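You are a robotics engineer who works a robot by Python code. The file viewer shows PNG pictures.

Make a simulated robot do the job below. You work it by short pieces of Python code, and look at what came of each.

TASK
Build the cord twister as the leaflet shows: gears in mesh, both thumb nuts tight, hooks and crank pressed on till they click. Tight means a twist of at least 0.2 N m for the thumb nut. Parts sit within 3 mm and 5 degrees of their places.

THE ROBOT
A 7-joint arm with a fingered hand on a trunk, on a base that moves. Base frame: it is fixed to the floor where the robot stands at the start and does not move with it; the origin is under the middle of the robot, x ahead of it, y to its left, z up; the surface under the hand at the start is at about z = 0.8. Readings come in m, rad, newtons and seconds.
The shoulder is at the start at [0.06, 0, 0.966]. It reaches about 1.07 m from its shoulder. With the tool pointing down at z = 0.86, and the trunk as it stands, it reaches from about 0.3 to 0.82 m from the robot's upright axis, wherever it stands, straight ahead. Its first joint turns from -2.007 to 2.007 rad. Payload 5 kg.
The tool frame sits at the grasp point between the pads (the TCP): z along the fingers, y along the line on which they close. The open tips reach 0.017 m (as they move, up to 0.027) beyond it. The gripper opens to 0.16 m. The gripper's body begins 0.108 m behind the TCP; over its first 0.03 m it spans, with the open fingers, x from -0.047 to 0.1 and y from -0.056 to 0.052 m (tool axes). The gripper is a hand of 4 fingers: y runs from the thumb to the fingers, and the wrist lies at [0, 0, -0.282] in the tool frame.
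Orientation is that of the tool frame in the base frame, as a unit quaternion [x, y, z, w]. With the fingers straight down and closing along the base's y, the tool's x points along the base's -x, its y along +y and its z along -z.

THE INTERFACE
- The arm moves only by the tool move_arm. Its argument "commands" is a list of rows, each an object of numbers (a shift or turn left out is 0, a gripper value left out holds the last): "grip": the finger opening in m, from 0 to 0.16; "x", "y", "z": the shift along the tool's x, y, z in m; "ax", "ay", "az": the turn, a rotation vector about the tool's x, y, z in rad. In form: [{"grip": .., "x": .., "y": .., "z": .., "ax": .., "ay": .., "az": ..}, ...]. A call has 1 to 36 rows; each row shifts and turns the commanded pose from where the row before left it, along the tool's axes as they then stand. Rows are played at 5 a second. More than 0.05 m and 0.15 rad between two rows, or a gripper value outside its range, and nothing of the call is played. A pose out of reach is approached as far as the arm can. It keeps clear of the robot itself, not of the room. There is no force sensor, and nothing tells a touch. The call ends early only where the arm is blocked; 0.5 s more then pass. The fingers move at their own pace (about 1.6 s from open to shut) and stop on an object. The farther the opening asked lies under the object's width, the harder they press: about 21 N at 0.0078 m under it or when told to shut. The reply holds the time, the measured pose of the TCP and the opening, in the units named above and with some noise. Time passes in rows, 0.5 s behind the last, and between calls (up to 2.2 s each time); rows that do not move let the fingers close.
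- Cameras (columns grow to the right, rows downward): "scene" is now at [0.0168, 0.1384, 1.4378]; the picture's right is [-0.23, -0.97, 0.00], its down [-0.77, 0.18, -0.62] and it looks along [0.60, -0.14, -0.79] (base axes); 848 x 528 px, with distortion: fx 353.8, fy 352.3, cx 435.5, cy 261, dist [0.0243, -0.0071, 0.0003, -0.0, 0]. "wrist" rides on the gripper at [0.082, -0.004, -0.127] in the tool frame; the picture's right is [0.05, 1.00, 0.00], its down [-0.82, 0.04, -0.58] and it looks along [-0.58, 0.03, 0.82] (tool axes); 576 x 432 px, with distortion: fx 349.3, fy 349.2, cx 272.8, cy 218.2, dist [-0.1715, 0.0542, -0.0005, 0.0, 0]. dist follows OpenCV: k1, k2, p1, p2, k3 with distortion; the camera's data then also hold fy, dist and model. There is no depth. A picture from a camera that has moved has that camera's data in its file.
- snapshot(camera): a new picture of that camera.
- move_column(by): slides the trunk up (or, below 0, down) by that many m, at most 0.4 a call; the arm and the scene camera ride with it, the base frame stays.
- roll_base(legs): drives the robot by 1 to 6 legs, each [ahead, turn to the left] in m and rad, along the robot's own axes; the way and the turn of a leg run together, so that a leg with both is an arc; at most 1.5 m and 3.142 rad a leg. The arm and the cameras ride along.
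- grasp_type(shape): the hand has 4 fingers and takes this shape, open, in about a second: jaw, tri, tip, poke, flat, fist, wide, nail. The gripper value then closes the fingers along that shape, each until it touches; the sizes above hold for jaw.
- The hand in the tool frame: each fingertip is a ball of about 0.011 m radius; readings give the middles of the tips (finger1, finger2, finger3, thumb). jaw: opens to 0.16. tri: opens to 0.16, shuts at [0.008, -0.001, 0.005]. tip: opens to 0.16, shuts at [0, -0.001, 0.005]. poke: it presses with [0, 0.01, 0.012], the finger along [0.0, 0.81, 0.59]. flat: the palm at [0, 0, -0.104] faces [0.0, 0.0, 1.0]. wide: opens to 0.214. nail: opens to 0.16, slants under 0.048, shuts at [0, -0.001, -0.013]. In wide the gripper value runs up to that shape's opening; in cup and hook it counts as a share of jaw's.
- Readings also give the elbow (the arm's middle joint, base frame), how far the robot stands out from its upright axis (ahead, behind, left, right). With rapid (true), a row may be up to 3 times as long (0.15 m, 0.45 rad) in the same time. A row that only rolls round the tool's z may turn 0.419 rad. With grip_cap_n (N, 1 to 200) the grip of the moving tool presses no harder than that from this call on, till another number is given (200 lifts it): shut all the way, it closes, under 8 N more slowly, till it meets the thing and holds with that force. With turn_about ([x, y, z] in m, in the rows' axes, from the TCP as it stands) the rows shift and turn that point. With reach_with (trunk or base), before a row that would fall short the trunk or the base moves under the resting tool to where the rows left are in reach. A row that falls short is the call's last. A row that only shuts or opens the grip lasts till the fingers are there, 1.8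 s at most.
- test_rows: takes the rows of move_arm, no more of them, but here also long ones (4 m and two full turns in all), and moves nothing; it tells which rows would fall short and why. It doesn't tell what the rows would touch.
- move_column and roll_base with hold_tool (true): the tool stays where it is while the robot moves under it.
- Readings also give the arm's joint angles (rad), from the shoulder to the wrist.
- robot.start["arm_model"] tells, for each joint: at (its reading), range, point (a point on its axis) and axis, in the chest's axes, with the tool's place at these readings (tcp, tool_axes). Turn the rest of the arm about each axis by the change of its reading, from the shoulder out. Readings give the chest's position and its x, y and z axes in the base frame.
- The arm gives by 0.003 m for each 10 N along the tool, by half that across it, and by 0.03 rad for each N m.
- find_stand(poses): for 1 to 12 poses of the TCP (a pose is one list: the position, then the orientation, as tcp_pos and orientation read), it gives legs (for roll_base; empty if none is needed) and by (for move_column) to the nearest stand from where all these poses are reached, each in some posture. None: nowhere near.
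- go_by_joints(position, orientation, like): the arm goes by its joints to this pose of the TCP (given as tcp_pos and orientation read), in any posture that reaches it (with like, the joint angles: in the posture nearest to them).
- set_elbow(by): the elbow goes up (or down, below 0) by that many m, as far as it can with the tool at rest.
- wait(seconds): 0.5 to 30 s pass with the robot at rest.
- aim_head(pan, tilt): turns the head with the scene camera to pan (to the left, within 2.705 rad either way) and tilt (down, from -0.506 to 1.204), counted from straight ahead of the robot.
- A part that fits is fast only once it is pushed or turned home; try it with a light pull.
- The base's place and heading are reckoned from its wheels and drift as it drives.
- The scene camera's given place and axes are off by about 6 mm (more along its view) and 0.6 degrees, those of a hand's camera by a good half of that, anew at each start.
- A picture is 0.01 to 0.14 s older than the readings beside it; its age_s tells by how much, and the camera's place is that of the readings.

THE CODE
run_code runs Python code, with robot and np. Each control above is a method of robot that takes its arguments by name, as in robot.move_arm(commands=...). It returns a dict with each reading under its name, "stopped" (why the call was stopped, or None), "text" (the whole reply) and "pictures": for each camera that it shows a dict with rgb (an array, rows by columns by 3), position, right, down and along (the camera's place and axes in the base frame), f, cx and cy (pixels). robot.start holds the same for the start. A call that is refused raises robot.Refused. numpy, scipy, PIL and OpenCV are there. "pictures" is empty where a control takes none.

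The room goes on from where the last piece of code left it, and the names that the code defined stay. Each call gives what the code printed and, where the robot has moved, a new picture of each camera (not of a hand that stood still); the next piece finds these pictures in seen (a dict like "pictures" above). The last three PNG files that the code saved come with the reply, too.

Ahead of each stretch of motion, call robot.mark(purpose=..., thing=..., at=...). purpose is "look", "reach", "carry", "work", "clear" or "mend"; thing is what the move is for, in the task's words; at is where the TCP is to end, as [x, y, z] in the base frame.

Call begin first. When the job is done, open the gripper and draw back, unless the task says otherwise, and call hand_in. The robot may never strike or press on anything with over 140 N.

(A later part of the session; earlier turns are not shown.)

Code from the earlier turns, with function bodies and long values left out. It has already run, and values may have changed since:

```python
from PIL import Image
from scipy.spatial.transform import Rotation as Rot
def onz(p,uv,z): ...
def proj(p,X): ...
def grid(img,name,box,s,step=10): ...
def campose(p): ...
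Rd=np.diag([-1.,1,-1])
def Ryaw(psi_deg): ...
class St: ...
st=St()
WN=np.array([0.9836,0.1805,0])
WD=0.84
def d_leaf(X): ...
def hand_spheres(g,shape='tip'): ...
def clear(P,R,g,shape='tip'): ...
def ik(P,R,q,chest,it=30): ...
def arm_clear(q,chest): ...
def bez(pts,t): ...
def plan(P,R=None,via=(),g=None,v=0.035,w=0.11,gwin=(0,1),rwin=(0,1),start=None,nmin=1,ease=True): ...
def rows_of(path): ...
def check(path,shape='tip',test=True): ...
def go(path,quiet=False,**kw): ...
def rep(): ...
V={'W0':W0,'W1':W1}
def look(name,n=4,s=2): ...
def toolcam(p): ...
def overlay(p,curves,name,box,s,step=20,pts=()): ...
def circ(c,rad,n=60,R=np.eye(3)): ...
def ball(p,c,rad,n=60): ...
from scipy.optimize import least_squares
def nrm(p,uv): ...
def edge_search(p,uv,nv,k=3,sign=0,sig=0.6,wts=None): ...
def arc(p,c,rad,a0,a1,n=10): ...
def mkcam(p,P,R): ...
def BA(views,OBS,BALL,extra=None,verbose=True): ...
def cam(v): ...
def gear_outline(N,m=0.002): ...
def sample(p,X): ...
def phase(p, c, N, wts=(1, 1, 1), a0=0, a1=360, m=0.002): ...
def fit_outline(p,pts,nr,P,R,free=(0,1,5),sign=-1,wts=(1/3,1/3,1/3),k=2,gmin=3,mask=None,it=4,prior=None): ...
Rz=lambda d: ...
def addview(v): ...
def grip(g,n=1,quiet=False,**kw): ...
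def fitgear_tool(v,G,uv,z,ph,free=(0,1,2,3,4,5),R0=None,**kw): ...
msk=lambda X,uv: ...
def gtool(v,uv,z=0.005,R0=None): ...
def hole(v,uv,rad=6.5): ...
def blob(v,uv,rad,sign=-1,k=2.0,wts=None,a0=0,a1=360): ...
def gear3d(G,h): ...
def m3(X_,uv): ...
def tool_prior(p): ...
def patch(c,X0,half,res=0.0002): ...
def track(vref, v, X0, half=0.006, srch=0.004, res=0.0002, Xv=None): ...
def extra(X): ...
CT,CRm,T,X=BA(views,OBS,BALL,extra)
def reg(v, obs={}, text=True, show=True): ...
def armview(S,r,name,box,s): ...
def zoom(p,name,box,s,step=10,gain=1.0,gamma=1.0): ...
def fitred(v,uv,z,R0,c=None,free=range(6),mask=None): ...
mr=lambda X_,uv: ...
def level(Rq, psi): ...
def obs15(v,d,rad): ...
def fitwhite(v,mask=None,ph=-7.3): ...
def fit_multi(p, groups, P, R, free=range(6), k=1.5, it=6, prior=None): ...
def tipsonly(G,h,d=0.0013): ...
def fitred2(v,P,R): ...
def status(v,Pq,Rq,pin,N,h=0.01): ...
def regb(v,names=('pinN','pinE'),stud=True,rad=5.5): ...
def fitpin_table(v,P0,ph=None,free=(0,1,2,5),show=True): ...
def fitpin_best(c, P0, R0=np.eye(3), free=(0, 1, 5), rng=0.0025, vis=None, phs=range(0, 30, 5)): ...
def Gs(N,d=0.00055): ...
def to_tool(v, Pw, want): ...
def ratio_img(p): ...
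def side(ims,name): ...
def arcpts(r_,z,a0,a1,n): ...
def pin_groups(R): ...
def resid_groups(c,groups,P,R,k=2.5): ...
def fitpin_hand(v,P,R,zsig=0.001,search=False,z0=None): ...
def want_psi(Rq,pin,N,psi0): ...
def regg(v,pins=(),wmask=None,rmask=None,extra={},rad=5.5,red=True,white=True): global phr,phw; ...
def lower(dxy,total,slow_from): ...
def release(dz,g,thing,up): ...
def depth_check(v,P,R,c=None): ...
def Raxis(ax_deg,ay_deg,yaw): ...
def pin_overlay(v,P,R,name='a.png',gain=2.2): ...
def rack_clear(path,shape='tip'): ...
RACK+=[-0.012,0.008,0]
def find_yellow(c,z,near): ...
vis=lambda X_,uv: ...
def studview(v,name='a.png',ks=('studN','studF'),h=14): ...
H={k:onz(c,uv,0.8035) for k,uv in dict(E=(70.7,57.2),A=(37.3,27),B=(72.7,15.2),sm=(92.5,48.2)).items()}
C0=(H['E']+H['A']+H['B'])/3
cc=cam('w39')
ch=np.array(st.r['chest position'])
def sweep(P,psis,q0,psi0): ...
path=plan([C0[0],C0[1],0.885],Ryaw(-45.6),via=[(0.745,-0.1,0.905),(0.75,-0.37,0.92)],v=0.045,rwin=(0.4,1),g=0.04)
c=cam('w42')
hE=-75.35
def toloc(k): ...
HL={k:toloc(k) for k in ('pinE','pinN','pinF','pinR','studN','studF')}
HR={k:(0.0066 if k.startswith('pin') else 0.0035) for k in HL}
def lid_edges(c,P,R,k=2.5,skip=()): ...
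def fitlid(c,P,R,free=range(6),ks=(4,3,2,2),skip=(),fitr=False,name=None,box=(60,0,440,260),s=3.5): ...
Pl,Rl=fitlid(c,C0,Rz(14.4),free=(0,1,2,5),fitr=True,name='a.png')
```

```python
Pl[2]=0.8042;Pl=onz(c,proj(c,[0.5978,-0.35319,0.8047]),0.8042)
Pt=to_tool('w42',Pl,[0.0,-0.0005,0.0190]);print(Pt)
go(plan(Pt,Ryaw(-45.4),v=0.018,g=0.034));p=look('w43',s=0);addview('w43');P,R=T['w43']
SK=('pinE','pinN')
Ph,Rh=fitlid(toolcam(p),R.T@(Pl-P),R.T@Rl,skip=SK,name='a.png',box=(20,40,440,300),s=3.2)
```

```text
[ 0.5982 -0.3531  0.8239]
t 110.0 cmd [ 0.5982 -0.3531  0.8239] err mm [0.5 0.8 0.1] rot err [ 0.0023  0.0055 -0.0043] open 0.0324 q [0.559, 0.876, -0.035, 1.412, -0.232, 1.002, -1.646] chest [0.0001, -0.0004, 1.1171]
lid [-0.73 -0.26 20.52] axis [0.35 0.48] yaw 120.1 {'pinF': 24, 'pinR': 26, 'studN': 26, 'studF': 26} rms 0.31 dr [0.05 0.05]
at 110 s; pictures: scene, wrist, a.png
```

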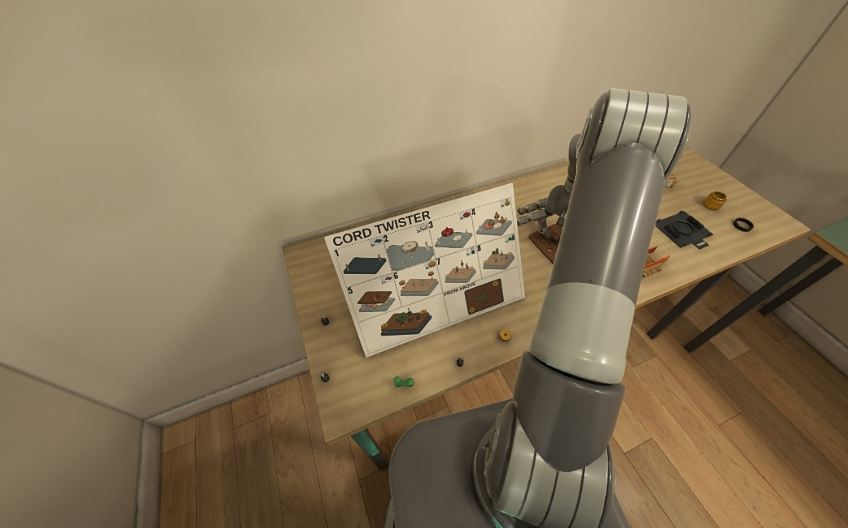

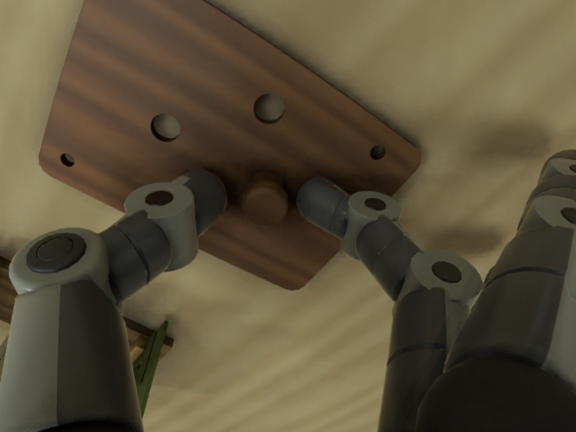

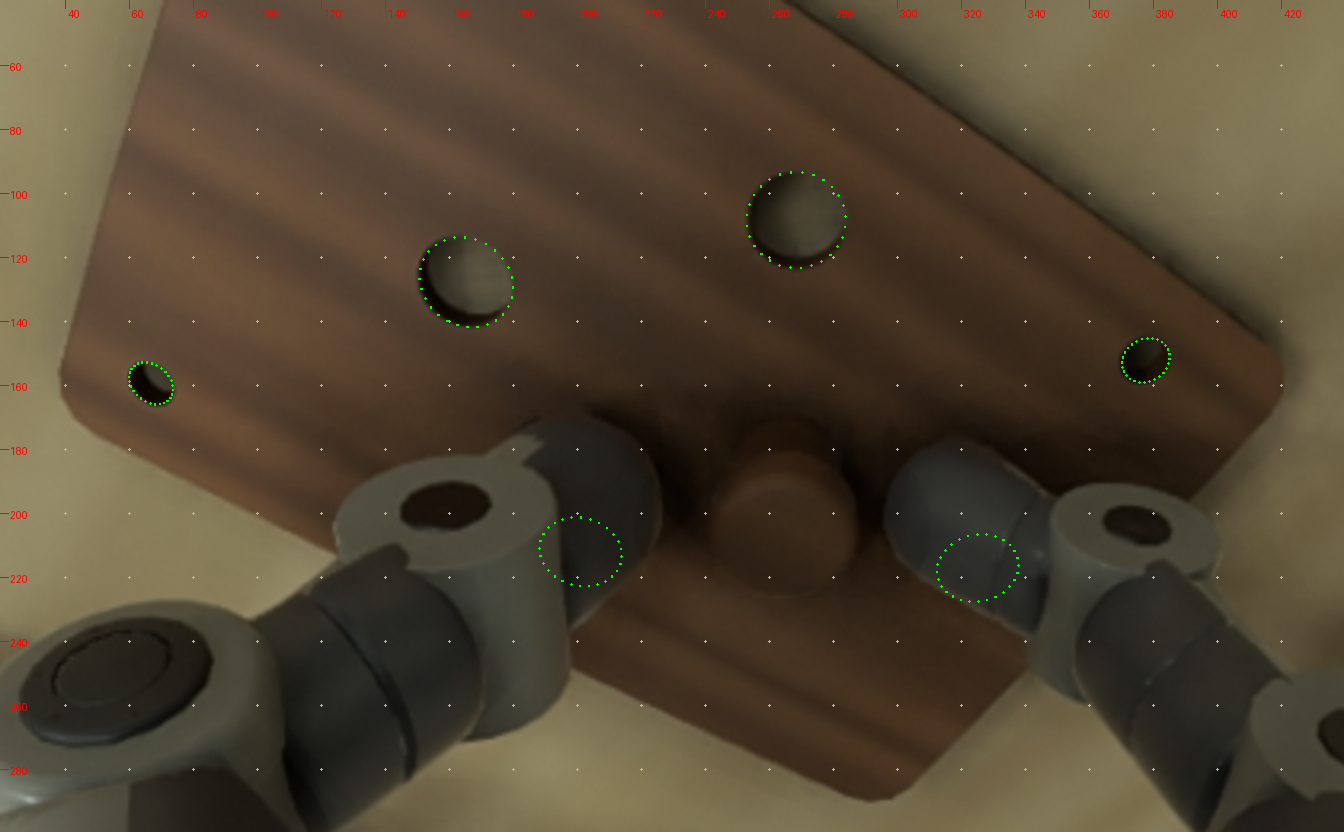

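```python
Pt=st.P+st.R@[-0.0007,0.0002,0.0013]
go([(Pt,st.R,0.028),(Pt,st.R,0.008)],grip_cap_n=20);print(st.r['fingertips'])
p=look('w44',s=0);Ph,Rh=fitlid(toolcam(p),Ph+[0.0007,-0.0002,-0.0013],Rh,skip=SK,ks=(5,4,3,2,2))
robot.mark(purpose='carry',thing='lid',at=[0.682,0.157,0.848])
go(plan(Pt+[0,0,0.02],v=0.006));print(st.r['fingertips'])
p=look('w45',s=0);Ph,Rh=fitlid(toolcam(p),Ph,Rh,skip=SK,name='a.png',box=(20,40,440,300),s=3.2,ks=(5,4,3,2,2))
```

```text
t 111.1 cmd [ 0.5988 -0.3534  0.8226] err mm [-0.5 -0.9 -1. ] rot err [ 0.0015  0.0037 -0.0043] open 0.0217 q [0.557, 0.881, -0.035, 1.408, -0.234, 1.002, -1.644] chest [0.0001, -0.0004, 1.117]
[[0.0297, 0.1081, -0.0024], [0.0, 0.0152, 0.0044], [-0.0305, 0.1081, -0.0027], [0.0001, -0.0203, 0.0028]]
lid [ 0.38 -1.54 19.52] axis [-0.21  0.44] yaw 120.03 {'pinF': 25, 'pinR': 26, 'studN': 26, 'studF': 26} rms 0.37 dr [0.07 0.05]
t 112.6 cmd [ 0.5988 -0.3534  0.8426] err mm [-0.4  0.2 -1.6] rot err [ 0.0052  0.0021 -0.0024] open 0.0215 q [0.56, 0.85, -0.033, 1.41, -0.241, 1.035, -1.658] chest [0.0004, -0.0006, 1.117]
[[0.0305, 0.0994, 0.0023], [0.0, 0.0152, 0.0044], [-0.0301, 0.1019, 0.0025], [0.0001, -0.0203, 0.0028]]
lid [ 0.14 -0.93 19.18] axis [ 1.12 -1.53] yaw 119.83 {'pinF': 24, 'pinR': 24, 'studN': 28, 'studF': 26} rms 0.35 dr [0.05 0.04]
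at 113 s; pictures: scene, wrist, a.png
```

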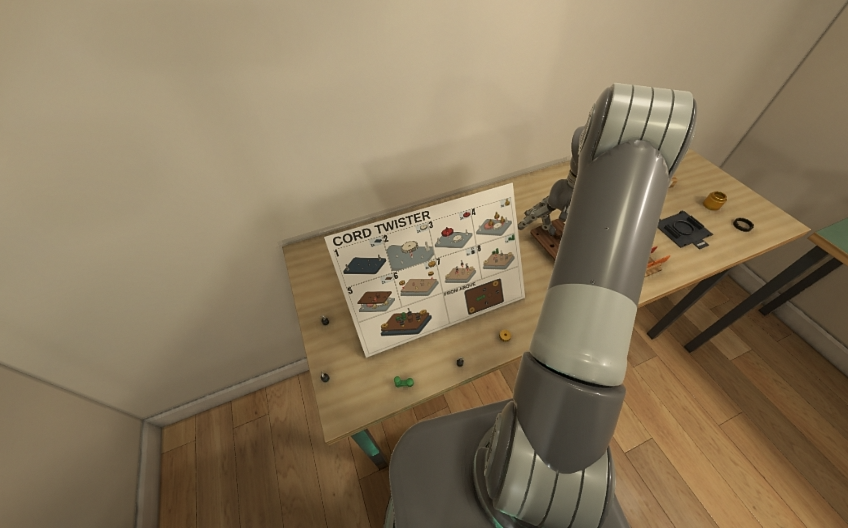

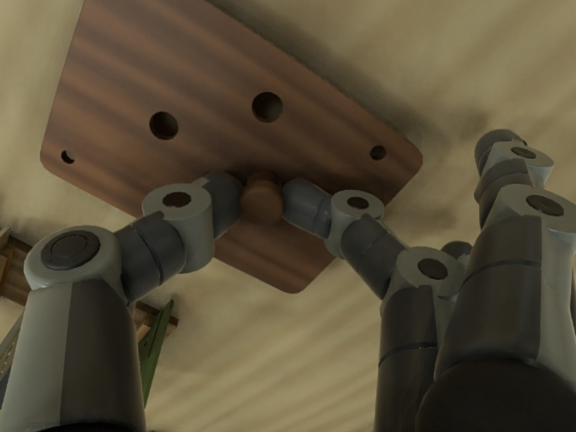

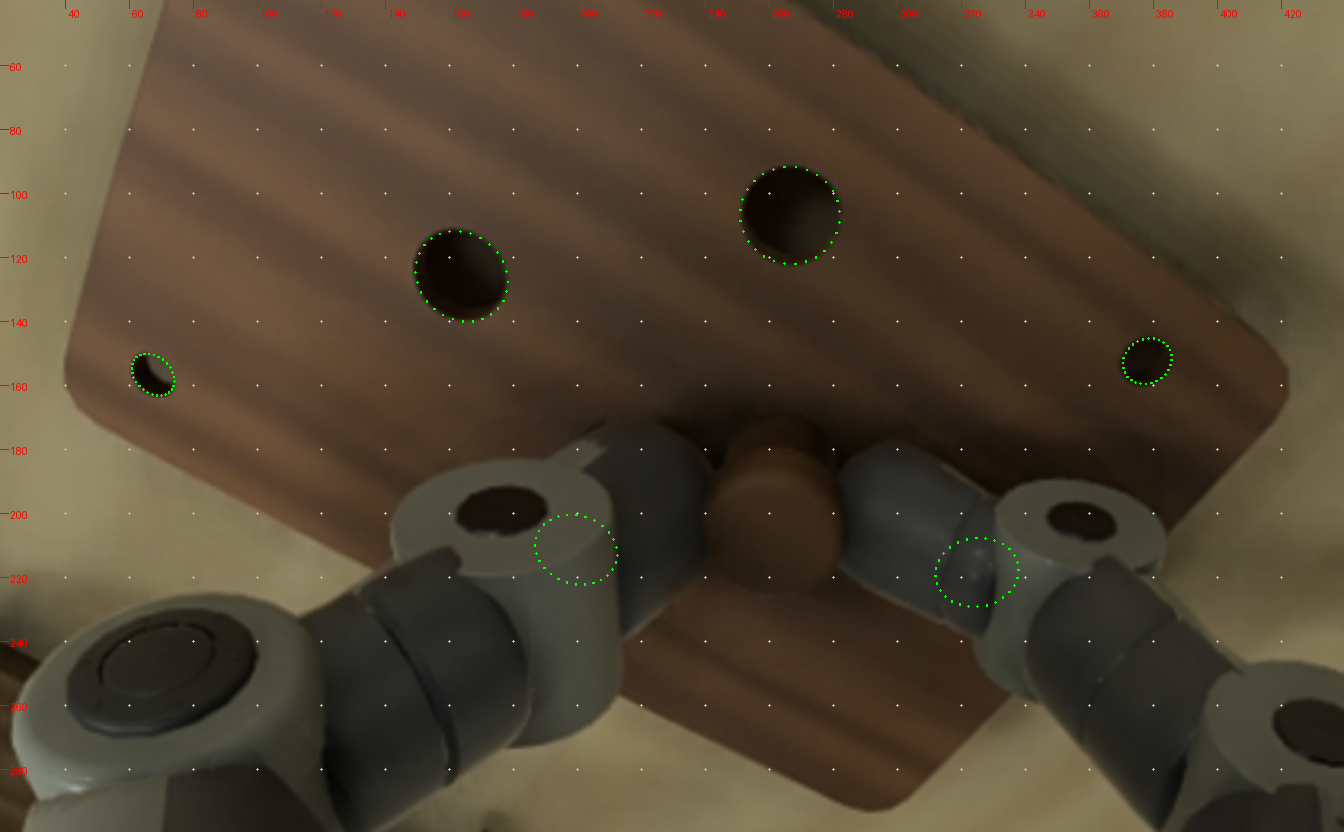

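```python
def lid_target(Ph,Rh,ztop,yaw=hE,off=np.zeros(3)):
    Rt=Rz(yaw)@Rh.T;return np.r_[X['pinC'][:2],ztop]+off-Rt@Ph,Rt
Pt,Rt=lid_target(Ph,Rh,0.866,off=np.array([-0.0005,-0.0007,0]));print(Pt,Rot.from_matrix(Rt@Rd.T).as_rotvec(degrees=True))
path=plan(Pt,Rt,via=[(0.60,-0.35,0.97),(0.66,-0.42,0.95),(0.80,-0.33,0.92),(0.705,0.0,0.90),(0.685,0.15,0.92)],v=0.032,w=0.13,rwin=(0.06,0.42))
check(path)
LC=np.array([[x,y,-0.005] for x in np.linspace(-0.102,0.058,9) for y in (-0.054,0,0.054)])
m=[]
for P,R,g in path:
    Xc=(LC@Rh.T+Ph)@R.T+P
    rk=min(np.linalg.norm(Xc-np.c_[np.full(len(Xc),x),np.minimum(Xc[:,1],y),np.minimum(Xc[:,2],z)],axis=1).min() for x,y,z in RACK)
    m.append([*P,d_leaf(Xc).min(),(WD-Xc@WN).min(),rk,Xc[:,2].min(),*clear(P,R,0.02)])
print(np.round(m,3))
```

```text
[0.6821 0.1545 0.8851] [   0.5887    2.3585 -135.5041]
rows 44 min clear leaf,wall,arm,-ikerr [ 0.0701  0.0324  0.1049 -0.    ] q end [-0.46  0.8  -0.36  1.43  0.04  1.14  0.49] q7 range [-1.68  0.49]
every row is in reach
fingertips at the last pose, as now bent (base frame): [[0.787, 0.033, 0.9], [0.706, 0.072, 0.9], [0.745, -0.01, 0.898], [0.681, 0.098, 0.902]]
[[ 0.599 -0.353  0.848  0.136  0.253  0.053  0.821  0.089  0.181]
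 [ 0.599 -0.353  0.855  0.136  0.253  0.053  0.828  0.09   0.181]
 [ 0.6   -0.354  0.864  0.136  0.253  0.053  0.836  0.091  0.18 ]
 [ 0.601 -0.354  0.873  0.136  0.252  0.052  0.845  0.092  0.179]
 [ 0.603 -0.355  0.883  0.136  0.251  0.052  0.855  0.094  0.177]
 [ 0.606 -0.357  0.894  0.13   0.25   0.056  0.867  0.092  0.171]
 [ 0.611 -0.359  0.905  0.124  0.241  0.054  0.878  0.09   0.164]
 [ 0.619 -0.361  0.916  0.119  0.23   0.053  0.889  0.089  0.155]
 [ 0.63  -0.361  0.925  0.114  0.216  0.055  0.898  0.087  0.144]
 [ 0.643 -0.357  0.931  0.109  0.199  0.062  0.904  0.084  0.131]
 [ 0.656 -0.349  0.934  0.106  0.182  0.074  0.907  0.082  0.119]
 [ 0.668 -0.338  0.935  0.107  0.167  0.088  0.908  0.082  0.104]
 [ 0.678 -0.325  0.934  0.113  0.153  0.102  0.908  0.087  0.09 ]
 [ 0.687 -0.309  0.933  0.113  0.142  0.116  0.907  0.095  0.079]
 [ 0.694 -0.293  0.932  0.106  0.134  0.126  0.906  0.104  0.071]
 [ 0.699 -0.276  0.93   0.097  0.127  0.137  0.905  0.096  0.066]
 [ 0.704 -0.258  0.928  0.098  0.123  0.151  0.903  0.088  0.064]
 [ 0.708 -0.239  0.927  0.11   0.121  0.168  0.902  0.081  0.065]
 [ 0.711 -0.22   0.925  0.125  0.121  0.187  0.901  0.075  0.069]
 [ 0.713 -0.201  0.923  0.133  0.117  0.206  0.899  0.072  0.067]
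 [ 0.715 -0.182  0.922  0.138  0.112  0.225  0.898  0.07   0.062]
 [ 0.716 -0.162  0.92   0.142  0.108  0.244  0.896  0.071  0.057]
 [ 0.716 -0.143  0.919  0.145  0.104  0.263  0.895  0.074  0.053]
 [ 0.716 -0.123  0.917  0.148  0.1    0.282  0.893  0.077  0.05 ]
 [ 0.715 -0.104  0.916  0.151  0.097  0.301  0.892  0.079  0.047]
 [ 0.715 -0.085  0.915  0.153  0.095  0.319  0.891  0.081  0.044]
 [ 0.713 -0.066  0.914  0.155  0.092  0.338  0.89   0.083  0.042]
 [ 0.712 -0.047  0.913  0.156  0.09   0.356  0.889  0.084  0.04 ]
 [ 0.71  -0.029  0.912  0.158  0.089  0.374  0.888  0.085  0.038]
 [ 0.708 -0.011  0.911  0.159  0.087  0.391  0.887  0.086  0.037]
 [ 0.706  0.006  0.91   0.16   0.086  0.408  0.886  0.086  0.036]
 [ 0.704  0.023  0.909  0.16   0.085  0.424  0.885  0.087  0.035]
 [ 0.702  0.039  0.908  0.161  0.085  0.44   0.884  0.087  0.034]
 [ 0.7    0.055  0.907  0.161  0.084  0.455  0.883  0.087  0.034]
 [ 0.697  0.069  0.906  0.162  0.084  0.47   0.882  0.087  0.033]
 [ 0.695  0.083  0.905  0.162  0.083  0.483  0.881  0.087  0.033]
 [ 0.693  0.096  0.904  0.162  0.083  0.496  0.88   0.087  0.033]
 [ 0.691  0.109  0.903  0.163  0.083  0.508  0.879  0.087  0.033]
 [ 0.689  0.12   0.901  0.163  0.083  0.519  0.877  0.087  0.032]
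 [ 0.687  0.13   0.9    0.164  0.083  0.529  0.875  0.087  0.032]
 [ 0.685  0.139  0.897  0.164  0.083  0.538  0.873  0.087  0.032]
 [ 0.684  0.146  0.894  0.166  0.083  0.546  0.87   0.087  0.033]
 [ 0.683  0.152  0.89   0.167  0.083  0.551  0.866  0.087  0.033]
 [ 0.682  0.155  0.885  0.17   0.083  0.554  0.861  0.088  0.033]]
at 113 s; pictures: scene, wrist
```

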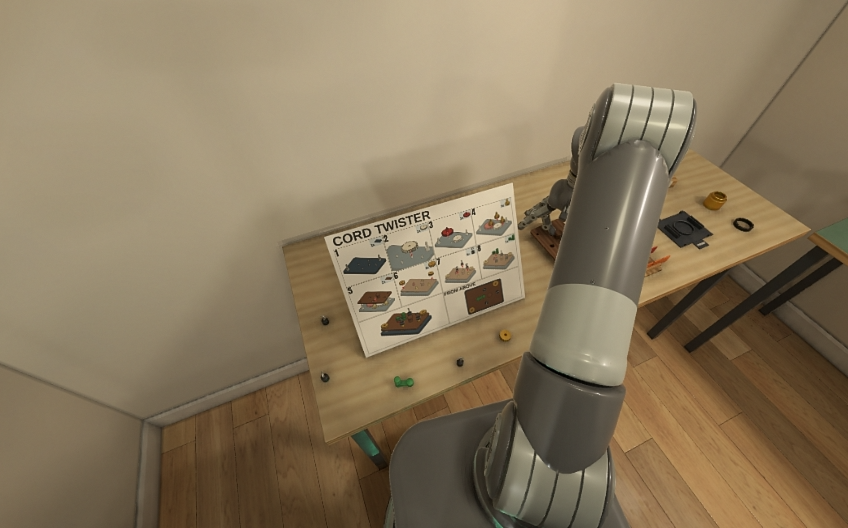

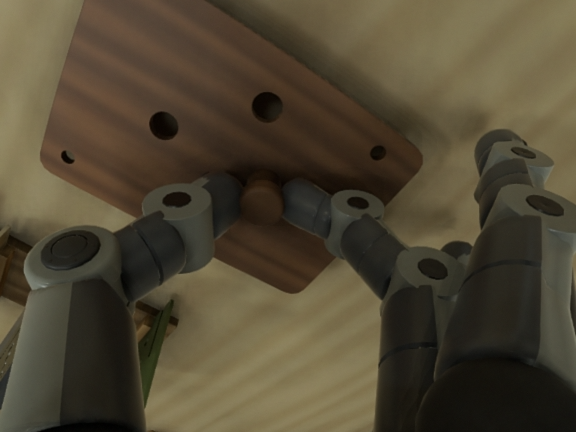

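```python
go(path[:19]);print(st.r['fingertips'])
p=look('w46',s=0);Ph,Rh=fitlid(toolcam(p),Ph,Rh,skip=SK,name='a.png',box=(20,40,440,300),s=3.2,ks=(5,4,3,2,2))
```

```text
t 116.8 cmd [ 0.7108 -0.2203  0.925 ] err mm [ 0.3 -1.6  0.3] rot err [ 0.0034  0.0035 -0.0007] open 0.0215 q [0.147, 0.888, -0.354, 1.152, -0.065, 1.386, -0.155] chest [0.0005, -0.0008, 1.117]
[[0.0295, 0.0993, 0.0038], [0.0, 0.0152, 0.0044], [-0.0301, 0.1019, 0.0025], [0.0001, -0.0203, 0.0028]]
lid [ 0.13 -0.68 18.95] axis [ 2.05 -2.48] yaw 119.77 {'pinF': 10, 'pinR': 12, 'studN': 26, 'studF': 12} rms 0.35 dr [0.09 0.11]
at 117 s; pictures: scene, wrist, a.png
```

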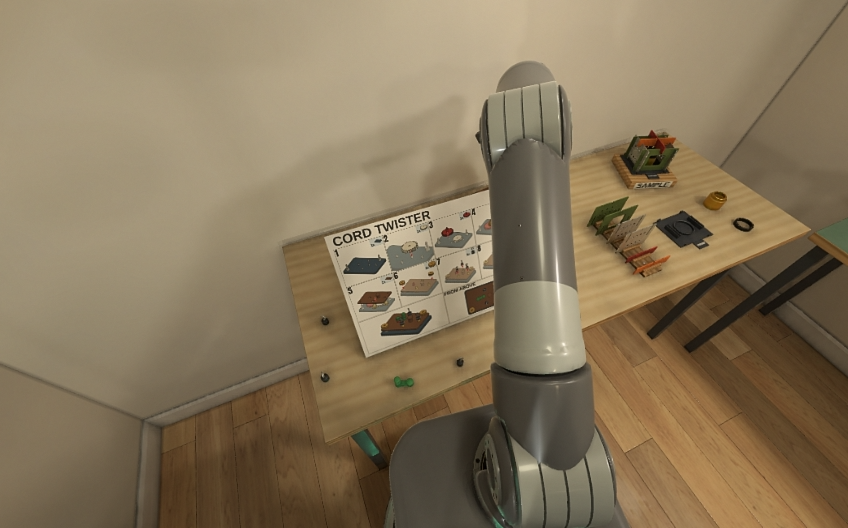

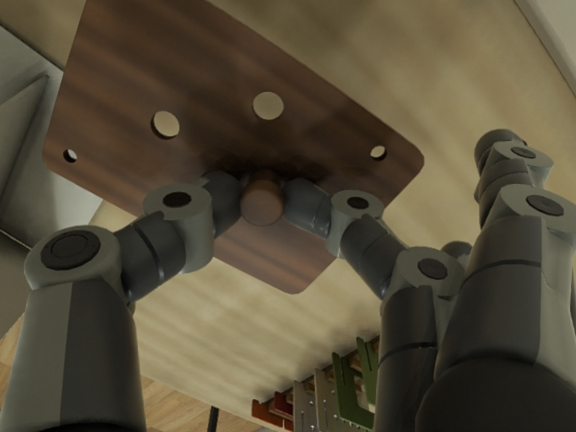

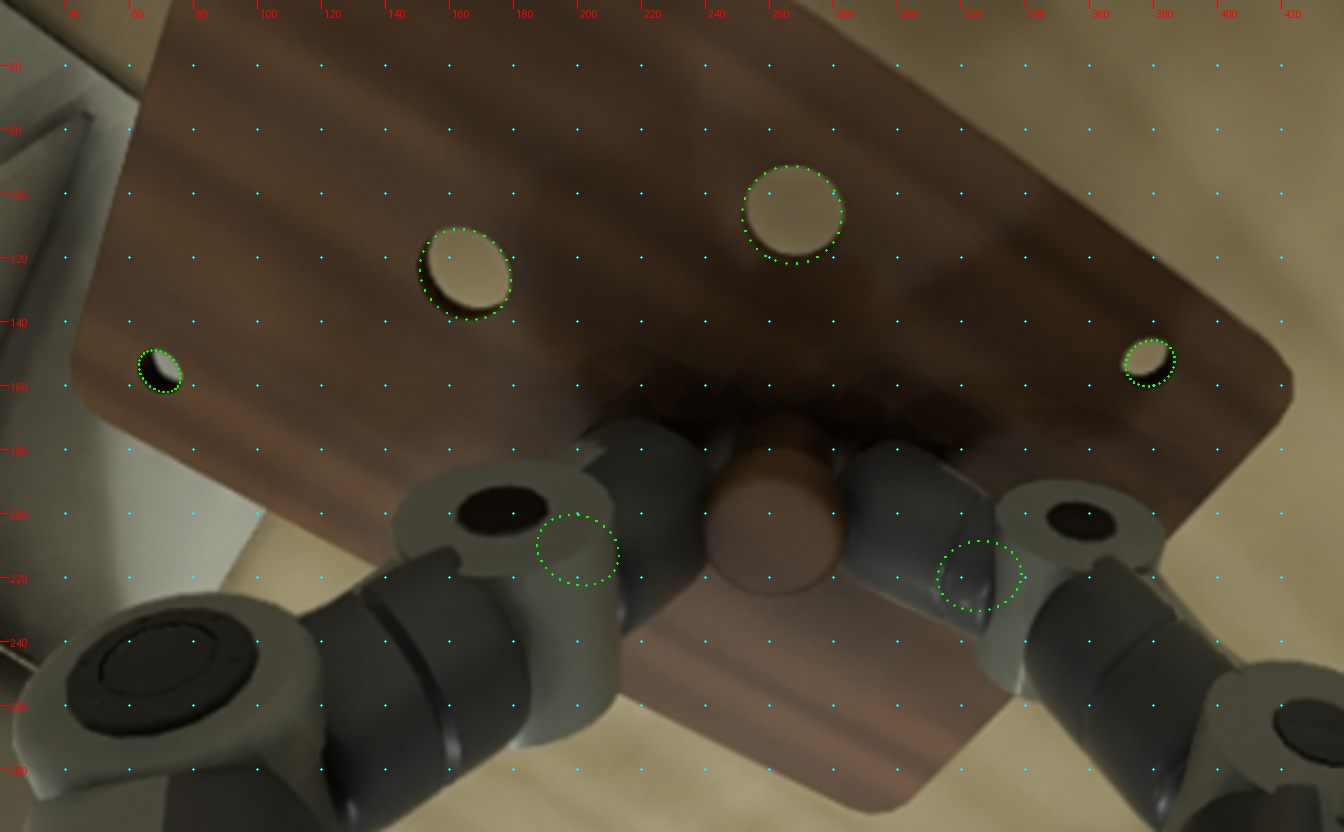

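```python
addview('w44')
def hole_centres(v,P,R):
    c=cam(v);D=lid_edges(c,P,R,2,skip=SK if v!='w42' else ());o={}
    for h,(nr,e,nv) in D.items():
        Q=(onz(c,e,P[2])-P)@R
        so=least_squares(lambda x:(np.linalg.norm(Q[:,:2]-x[:2],axis=1)-x[2])*1e3,np.r_[HL[h][:2],HR[h]],x_scale=0.001,loss='soft_l1',f_scale=0.15);o[h]=so.x
    return o
res={}
for v in ('w42','w43'):
    P_,R_=fitlid(cam(v),Pl,Rl,free=(0,1,2,5),skip=SK if v!='w42' else ())
    res[v]=(P_,R_,hole_centres(v,P_,R_));print({h:np.round((x-np.r_[HL[h][:2],HR[h]])*1e3,2).tolist() for h,x in res[v][2].items()})
# outline of the top face, on the sides that face away from the camera
for v in ('w42','w43'):
    P_,R_,_=res[v];c=cam(v)
    for nm,pts,n in (('-y',[[x,-0.054,0] for x in (-0.085,-0.07,-0.055,0.03,0.04)],[0,-1,0]),('-x',[[-0.1015,y,0] for y in (-0.04,-0.025,-0.01,0.005,0.02)],[-1,0,0]),('+x',[[0.057,y,0] for y in (-0.04,-0.033,0.025,0.033,0.04)],[1,0,0]),('+y',[[x,0.054,0] for x in (-0.04,-0.02,0,0.02,0.04)],[0,1,0])):
        pts=np.array(pts);n=np.array(n);uv=proj(c,pts@R_.T+P_);tg=proj(c,(pts+1e-4*np.cross([0,0,1],n))@R_.T+P_)-uv;tg/=np.linalg.norm(tg,axis=1,keepdims=True);nv=np.c_[tg[:,1],-tg[:,0]];nv*=np.sign(((proj(c,(pts+1e-4*n)@R_.T+P_)-uv)*nv).sum(1))[:,None]
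        e,g,s=edge_search(c,uv,nv,4,-1,wts=(1,-1,0));print(v,nm,np.round(((onz(c,e,P_[2])-P_)@R_)@n*1e3,2),np.round(g,1))
```

```text
lid [ 597.81 -353.2   804.69] axis [0. 0.] yaw 14.65 {'pinE': 26, 'pinN': 25, 'pinF': 23, 'pinR': 25, 'studN': 25, 'studF': 24} rms 0.36 dr [0. 0.]
{'pinE': [0.08, -0.09, -0.03], 'pinN': [0.22, 0.0, -0.05], 'pinF': [0.33, 0.06, 0.04], 'pinR': [-0.1, 0.17, 0.05], 'studN': [-0.08, -0.12, -0.05], 'studF': [-0.39, -0.16, 0.09]}
lid [ 598.43 -352.8   803.83] axis [0. 0.] yaw 14.57 {'pinF': 25, 'pinR': 26, 'studN': 26, 'studF': 26} rms 0.46 dr [0.05 0.02]
{'pinF': [0.4, 0.16, 0.05], 'pinR': [-0.03, 0.16, 0.03], 'studN': [-0.02, -0.23, 0.01], 'studF': [-0.2, -0.11, 0.09]}
w42 -y [53.32 53.92 53.85 53.75 54.  ] [4.9 4.6 3.7 1.7 2.6]
w42 -x [101.87 101.97 101.56 101.56 102.08] [4.1 3.1 3.4 3.2 2. ]
w42 +x [55.81 55.51 56.01 55.96 55.83] [3.4 3.6 3.2 2.2 3.5]
w42 +y [54.31 53.89 54.11 54.   53.83] [5.2 4.9 5.5 4.8 5. ]
w43 -y [53.93 54.   53.86 53.62 54.54] [5.1 4.7 4.7 1.7 1.9]
w43 -x [101.79 101.68 101.89 101.66 101.93] [4.6 3.4 3.5 2.8 2.1]
w43 +x [55.95 56.31 57.12 56.18 55.79] [2.3 3.3 0.5 1.7 2.5]
w43 +y [54.23 54.12 54.12 54.   54.  ] [4.3 4.4 4.1 4.6 3.9]
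at 117 s; pictures: none, as the robot has not moved
```

```python
HB={k:v.copy() for k,v in HL.items()}
for h in HL:
    xs=[res[v][2][h] for v in res if h in res[v][2]];m_=np.mean(xs,0);HL[h]=np.r_[m_[:2],0];HR[h]=m_[2]
EP=np.array([[x,-0.0539,0] for x in np.linspace(-0.088,-0.055,8)]+[[x,-0.0539,0] for x in np.linspace(0.012,0.042,8)]+[[-0.1018,y,0] for y in np.linspace(-0.04,0.015,12)]+[[0.0559,y,0] for y in (-0.042,-0.037,-0.032,0.025,0.03,0.035,0.04)]+[[x,0.0541,0] for x in np.linspace(-0.04,0.042,16)])
EN=np.array([[0,-1,0]]*16+[[-1,0,0]]*12+[[1,0,0]]*7+[[0,1,0]]*16,float)
def fitlid2(v,P,R,ks=(4,3,2,1.5),name=None,skip=SK):
    c=toolcam(V[v]);P=np.array(P,float)
    for k in ks:
        pts=[EP];nr=[EN]
        for h in HL:
            if h in skip: continue
            a=np.linspace(0,2*np.pi,36,endpoint=False);n_=np.c_[np.cos(a),np.sin(a),0*a];q=HL[h]+HR[h]*n_
            view=q@R.T+P-c['position'];view/=np.linalg.norm(view,axis=1,keepdims=True);ok=((n_@R.T)*view).sum(1)<0.02
            pts.append(q[ok]);nr.append(-n_[ok])
        pts=np.concatenate(pts);nr=np.concatenate(nr)
        uv=proj(c,pts@R.T+P);tg=proj(c,(pts+1e-4*np.cross([0,0,1],nr))@R.T+P)-uv;tg/=np.linalg.norm(tg,axis=1,keepdims=True);nv=np.c_[tg[:,1],-tg[:,0]];nv*=np.sign(((proj(c,(pts+1e-4*nr)@R.T+P)-uv)*nv).sum(1))[:,None]
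        e,g,s=edge_search(c,uv,nv,k,0);ok=(g>2)&(uv.min(1)>4)
        def ap(x): return P+x[:3],Rot.from_rotvec(x[3:6]).as_matrix()@R
        def f(x):
            P2,R2=ap(x);return np.r_[((proj(c,pts[ok]@R2.T+P2)-e[ok])*nv[ok]).sum(1)+x[6],x[6]*3]
        so=least_squares(f,np.zeros(7),loss='soft_l1',f_scale=0.25,x_scale=[.001]*3+[.02]*3+[1]);P,R=ap(so.x)
    print(v,'lid',np.round(P*1e3,2),'axis',np.round(np.degrees(R[:2,2]),2),'yaw',round(np.degrees(np.arctan2(R[1,0],R[0,0])),2),'n',ok.sum(),'rms',round(np.sqrt(np.mean(so.fun**2)),2),'bias',round(so.x[6],2))
    if name: overlay(c,[pts[ok]@R.T+P],name,(20,0,460,310),3.1)
    return P,R
for v in ('w43','w44','w45','w46'):
    P_,R_=fitlid2(v,Ph,Rh,ks=(8,6,4,3,2,1.5))
    if v in('w43','w44'): print('  true axis',np.round(np.degrees(T[v][1][2,:2]),2))
Ph,Rh=P_,R_
Pt,Rt=lid_target(Ph,Rh,0.868,off=np.array([-0.0005,-0.0005,0]))
path=plan(Pt,Rt,via=[(0.715,-0.05,0.91),(0.688,0.145,0.915)],v=0.04);check(path,test=False)
go(path);p=look('w47');Ph,Rh=fitlid2('w47',Ph,Rh,ks=(6,4,3,2,1.5),name='a.png')
```

```text
w43 lid [-0.51 -0.37 19.86] axis [ 0.32 -0.24] yaw 119.87 n 120 rms 0.23 bias -0.12
  true axis [ 0.34 -0.11]
w44 lid [ 0.61 -1.69 18.61] axis [ 0.29 -0.39] yaw 119.77 n 121 rms 0.22 bias -0.12
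  true axis [ 0.26 -0.15]
w45 lid [ 0.34 -1.07 18.58] axis [ 1.39 -2.22] yaw 119.65 n 121 rms 0.28 bias 0.06
w46 lid [ 0.41 -0.75 18.72] axis [ 1.71 -2.94] yaw 119.64 n 121 rms 0.32 bias 0.16
rows 13 min clear leaf,wall,arm,-ikerr [ 0.0672  0.0321  0.1067 -0.    ] q end [-0.43  0.8  -0.33  1.42  0.04  1.15  0.48] q7 range [-0.13  0.48]
t 119.9 cmd [0.6819 0.1542 0.8866] err mm [ 0.1 -1.3 -1.6] rot err [0.0055 0.0003 0.0003] open 0.0195 q [-0.429, 0.798, -0.332, 1.422, 0.047, 1.154, 0.469] chest [0.0002, -0.0002, 1.1157]
w47 lid [ 0.91 -0.26 19.05] axis [ 0.67 -7.82] yaw 120.17 n 109 rms 0.45 bias 0.62
at 120 s; pictures: scene, wrist, w47.png, a.png
```

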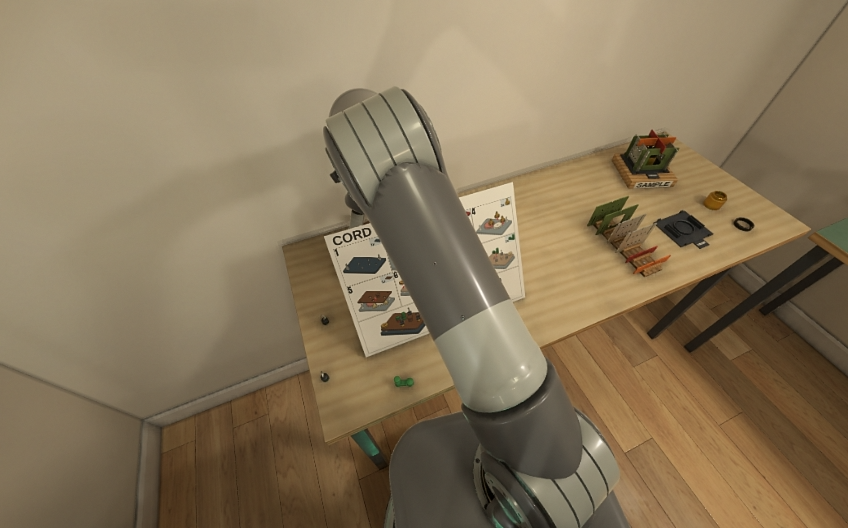

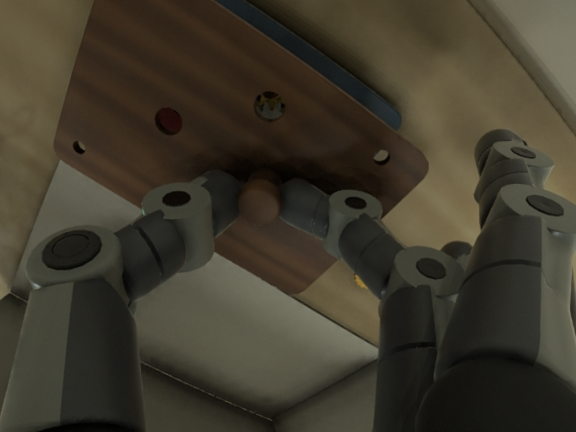

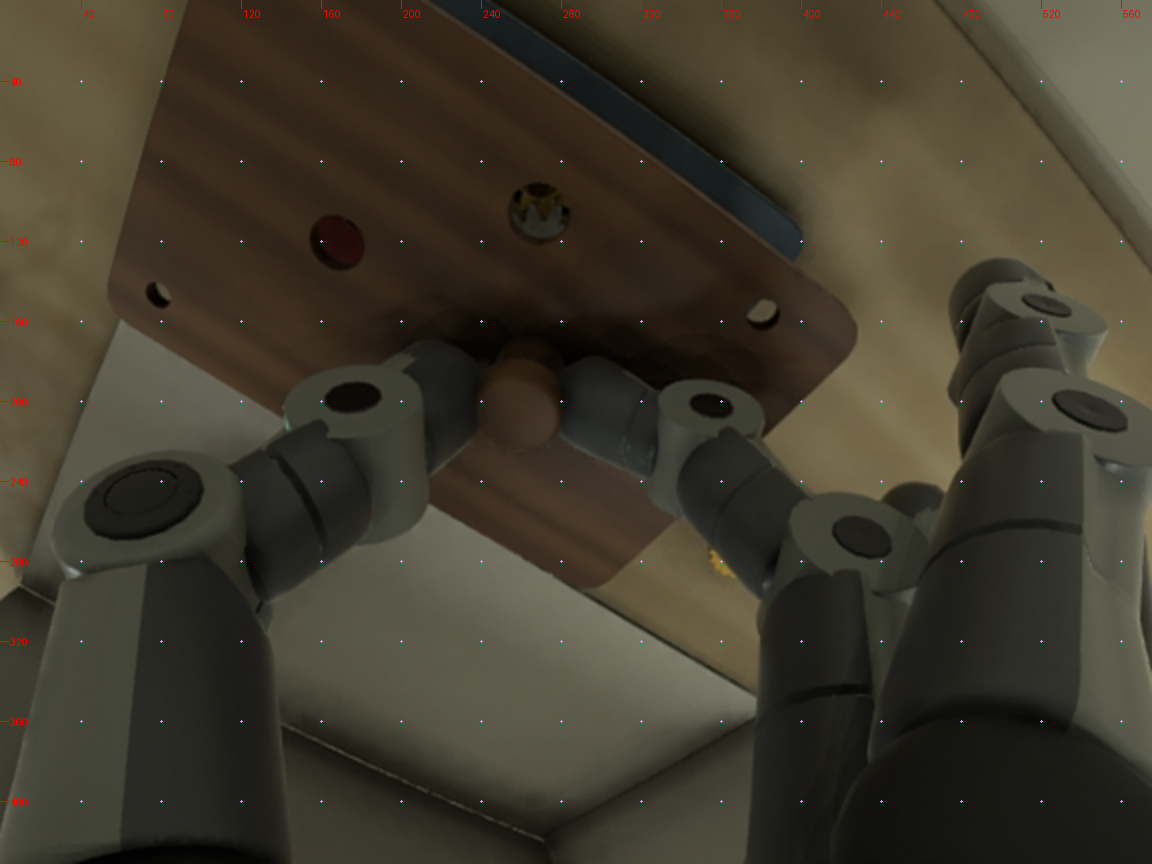

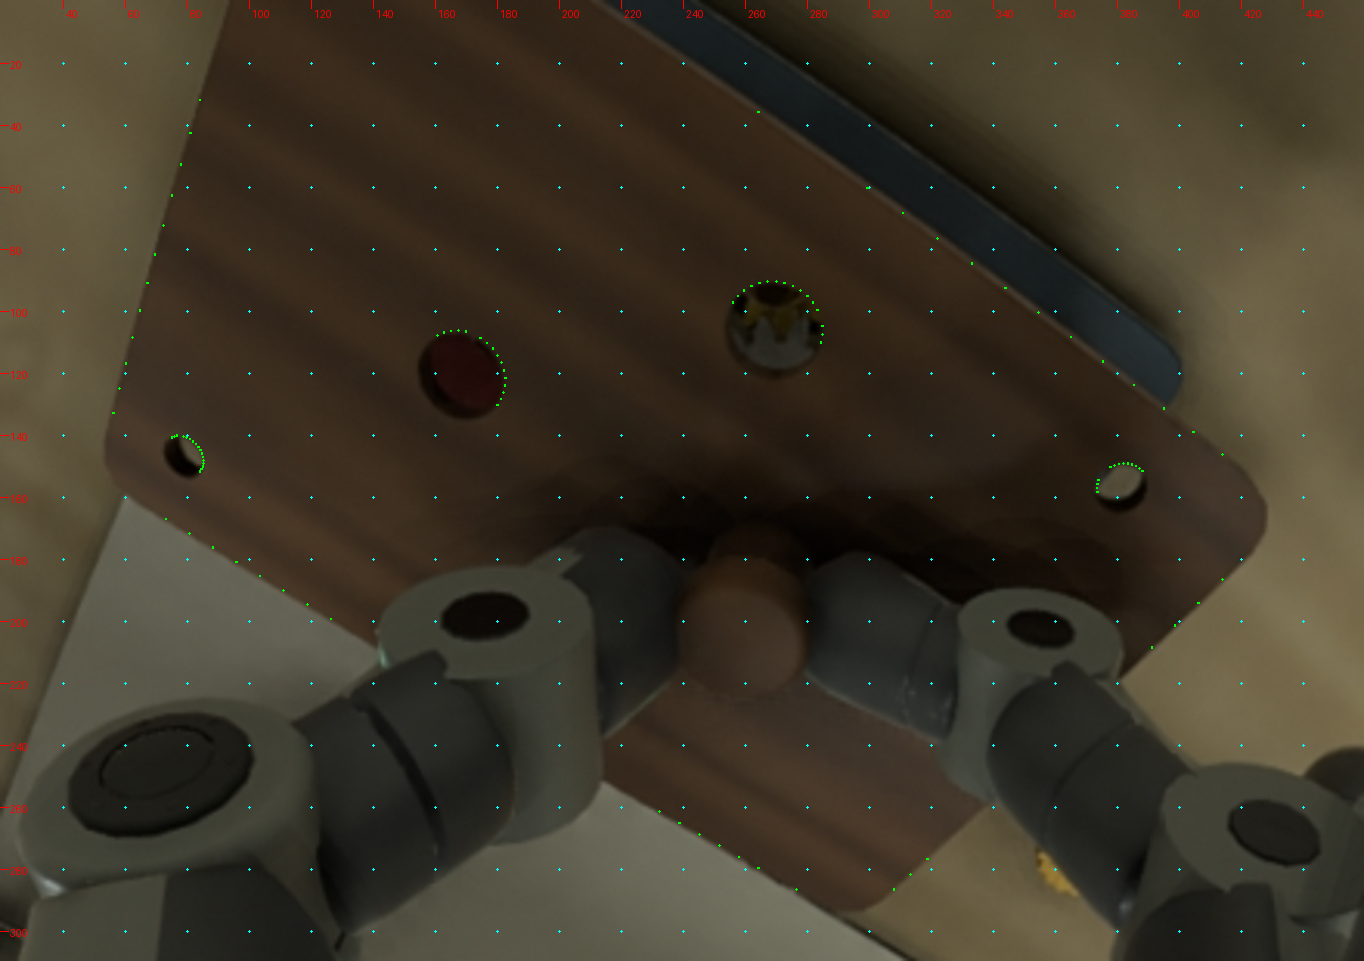

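```python
Pt,Rt=lid_target(Ph,Rh,0.852,off=np.array([-0.0003,0.0,0.0005]))
path=plan(Pt,Rt,v=0.008,w=0.03,rwin=(0,0.7));check(path,test=False)
go(path);print(st.r['fingertips']);p=look('w48',n=8,s=0);Ph,Rh=fitlid2('w48',Ph,Rh,ks=(6,4,3,2,1.5),name='a.png')
addview('w48');c=cam('w48');P,R=T['w48'];print('lid world',P+R@Ph,'axis',np.degrees((R@Rh)[:2,2]),'yaw',np.degrees(np.arctan2(*(R@Rh)[1::-1,0])))
def throughview(v,name='b.png',gain=3.0):
    c=cam(v);q=dict(c);q['rgb']=(np.clip(c['rgb']/255*gain,0,1)**0.8*255).astype(np.uint8);ims=[];P,R=T[v]
    for k in ('studN','pinR','pinF','studF'):
        top=X[k] if k.startswith('stud') else np.r_[X[k][:2],0.8442]
        hc=P+R@(Ph+Rh@HL[k]);u=proj(c,hc).astype(int);print(k,'tip px',np.round(proj(c,top),1),'hole-tip mm',np.round((hc-top)*1e3,2))
        overlay(q,[circ(top,0.002 if k.startswith('stud') else 0.0026,16),circ(hc,HR[k],20,R@Rh)],'tmp.png',(u[0]-22,u[1]-22,u[0]+22,u[1]+22),9,5);ims.append(Image.open('tmp.png').copy())
    import os;os.remove('tmp.png');side(ims,name)
throughview('w48')
```

```text
rows 6 min clear leaf,wall,arm,-ikerr [ 0.0906  0.0316  0.1025 -0.    ] q end [-0.37  0.86 -0.3   1.34  0.05  1.25  0.4 ] q7 range [0.4  0.46]
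t 121.3 cmd [0.6828 0.1538 0.8713] err mm [0.7 0.2 1.2] rot err [ 0.0006  0.0013 -0.0011] open 0.0195 q [-0.374, 0.862, -0.297, 1.339, 0.044, 1.258, 0.403] chest [0.0003, -0.0001, 1.1157]
[[0.0295, 0.0993, 0.0038], [-0.0011, 0.0147, 0.0039], [-0.0303, 0.1008, 0.0032], [-0.0002, -0.0208, 0.003]]
w48 lid [ 0.92 -0.09 19.36] axis [ 0.64 -7.68] yaw 120.22 n 107 rms 0.56 bias 0.85
lid world [0.6825 0.1567 0.8528] axis [ 0.1265 -0.1749] yaw -75.43791936981219
studN tip px [ 91.6 138.6] hole-tip mm [ 0.56  0.16 11.47]
pinR tip px [175.6 115.6] hole-tip mm [0.85 0.19 8.78]
pinF tip px [270.6 101.1] hole-tip mm [ 0.86 -0.3   8.61]
studF tip px [378.3 147.5] hole-tip mm [ 0.39  0.24 11.1 ]
at 121 s; pictures: scene, wrist, a.png, b.png
```

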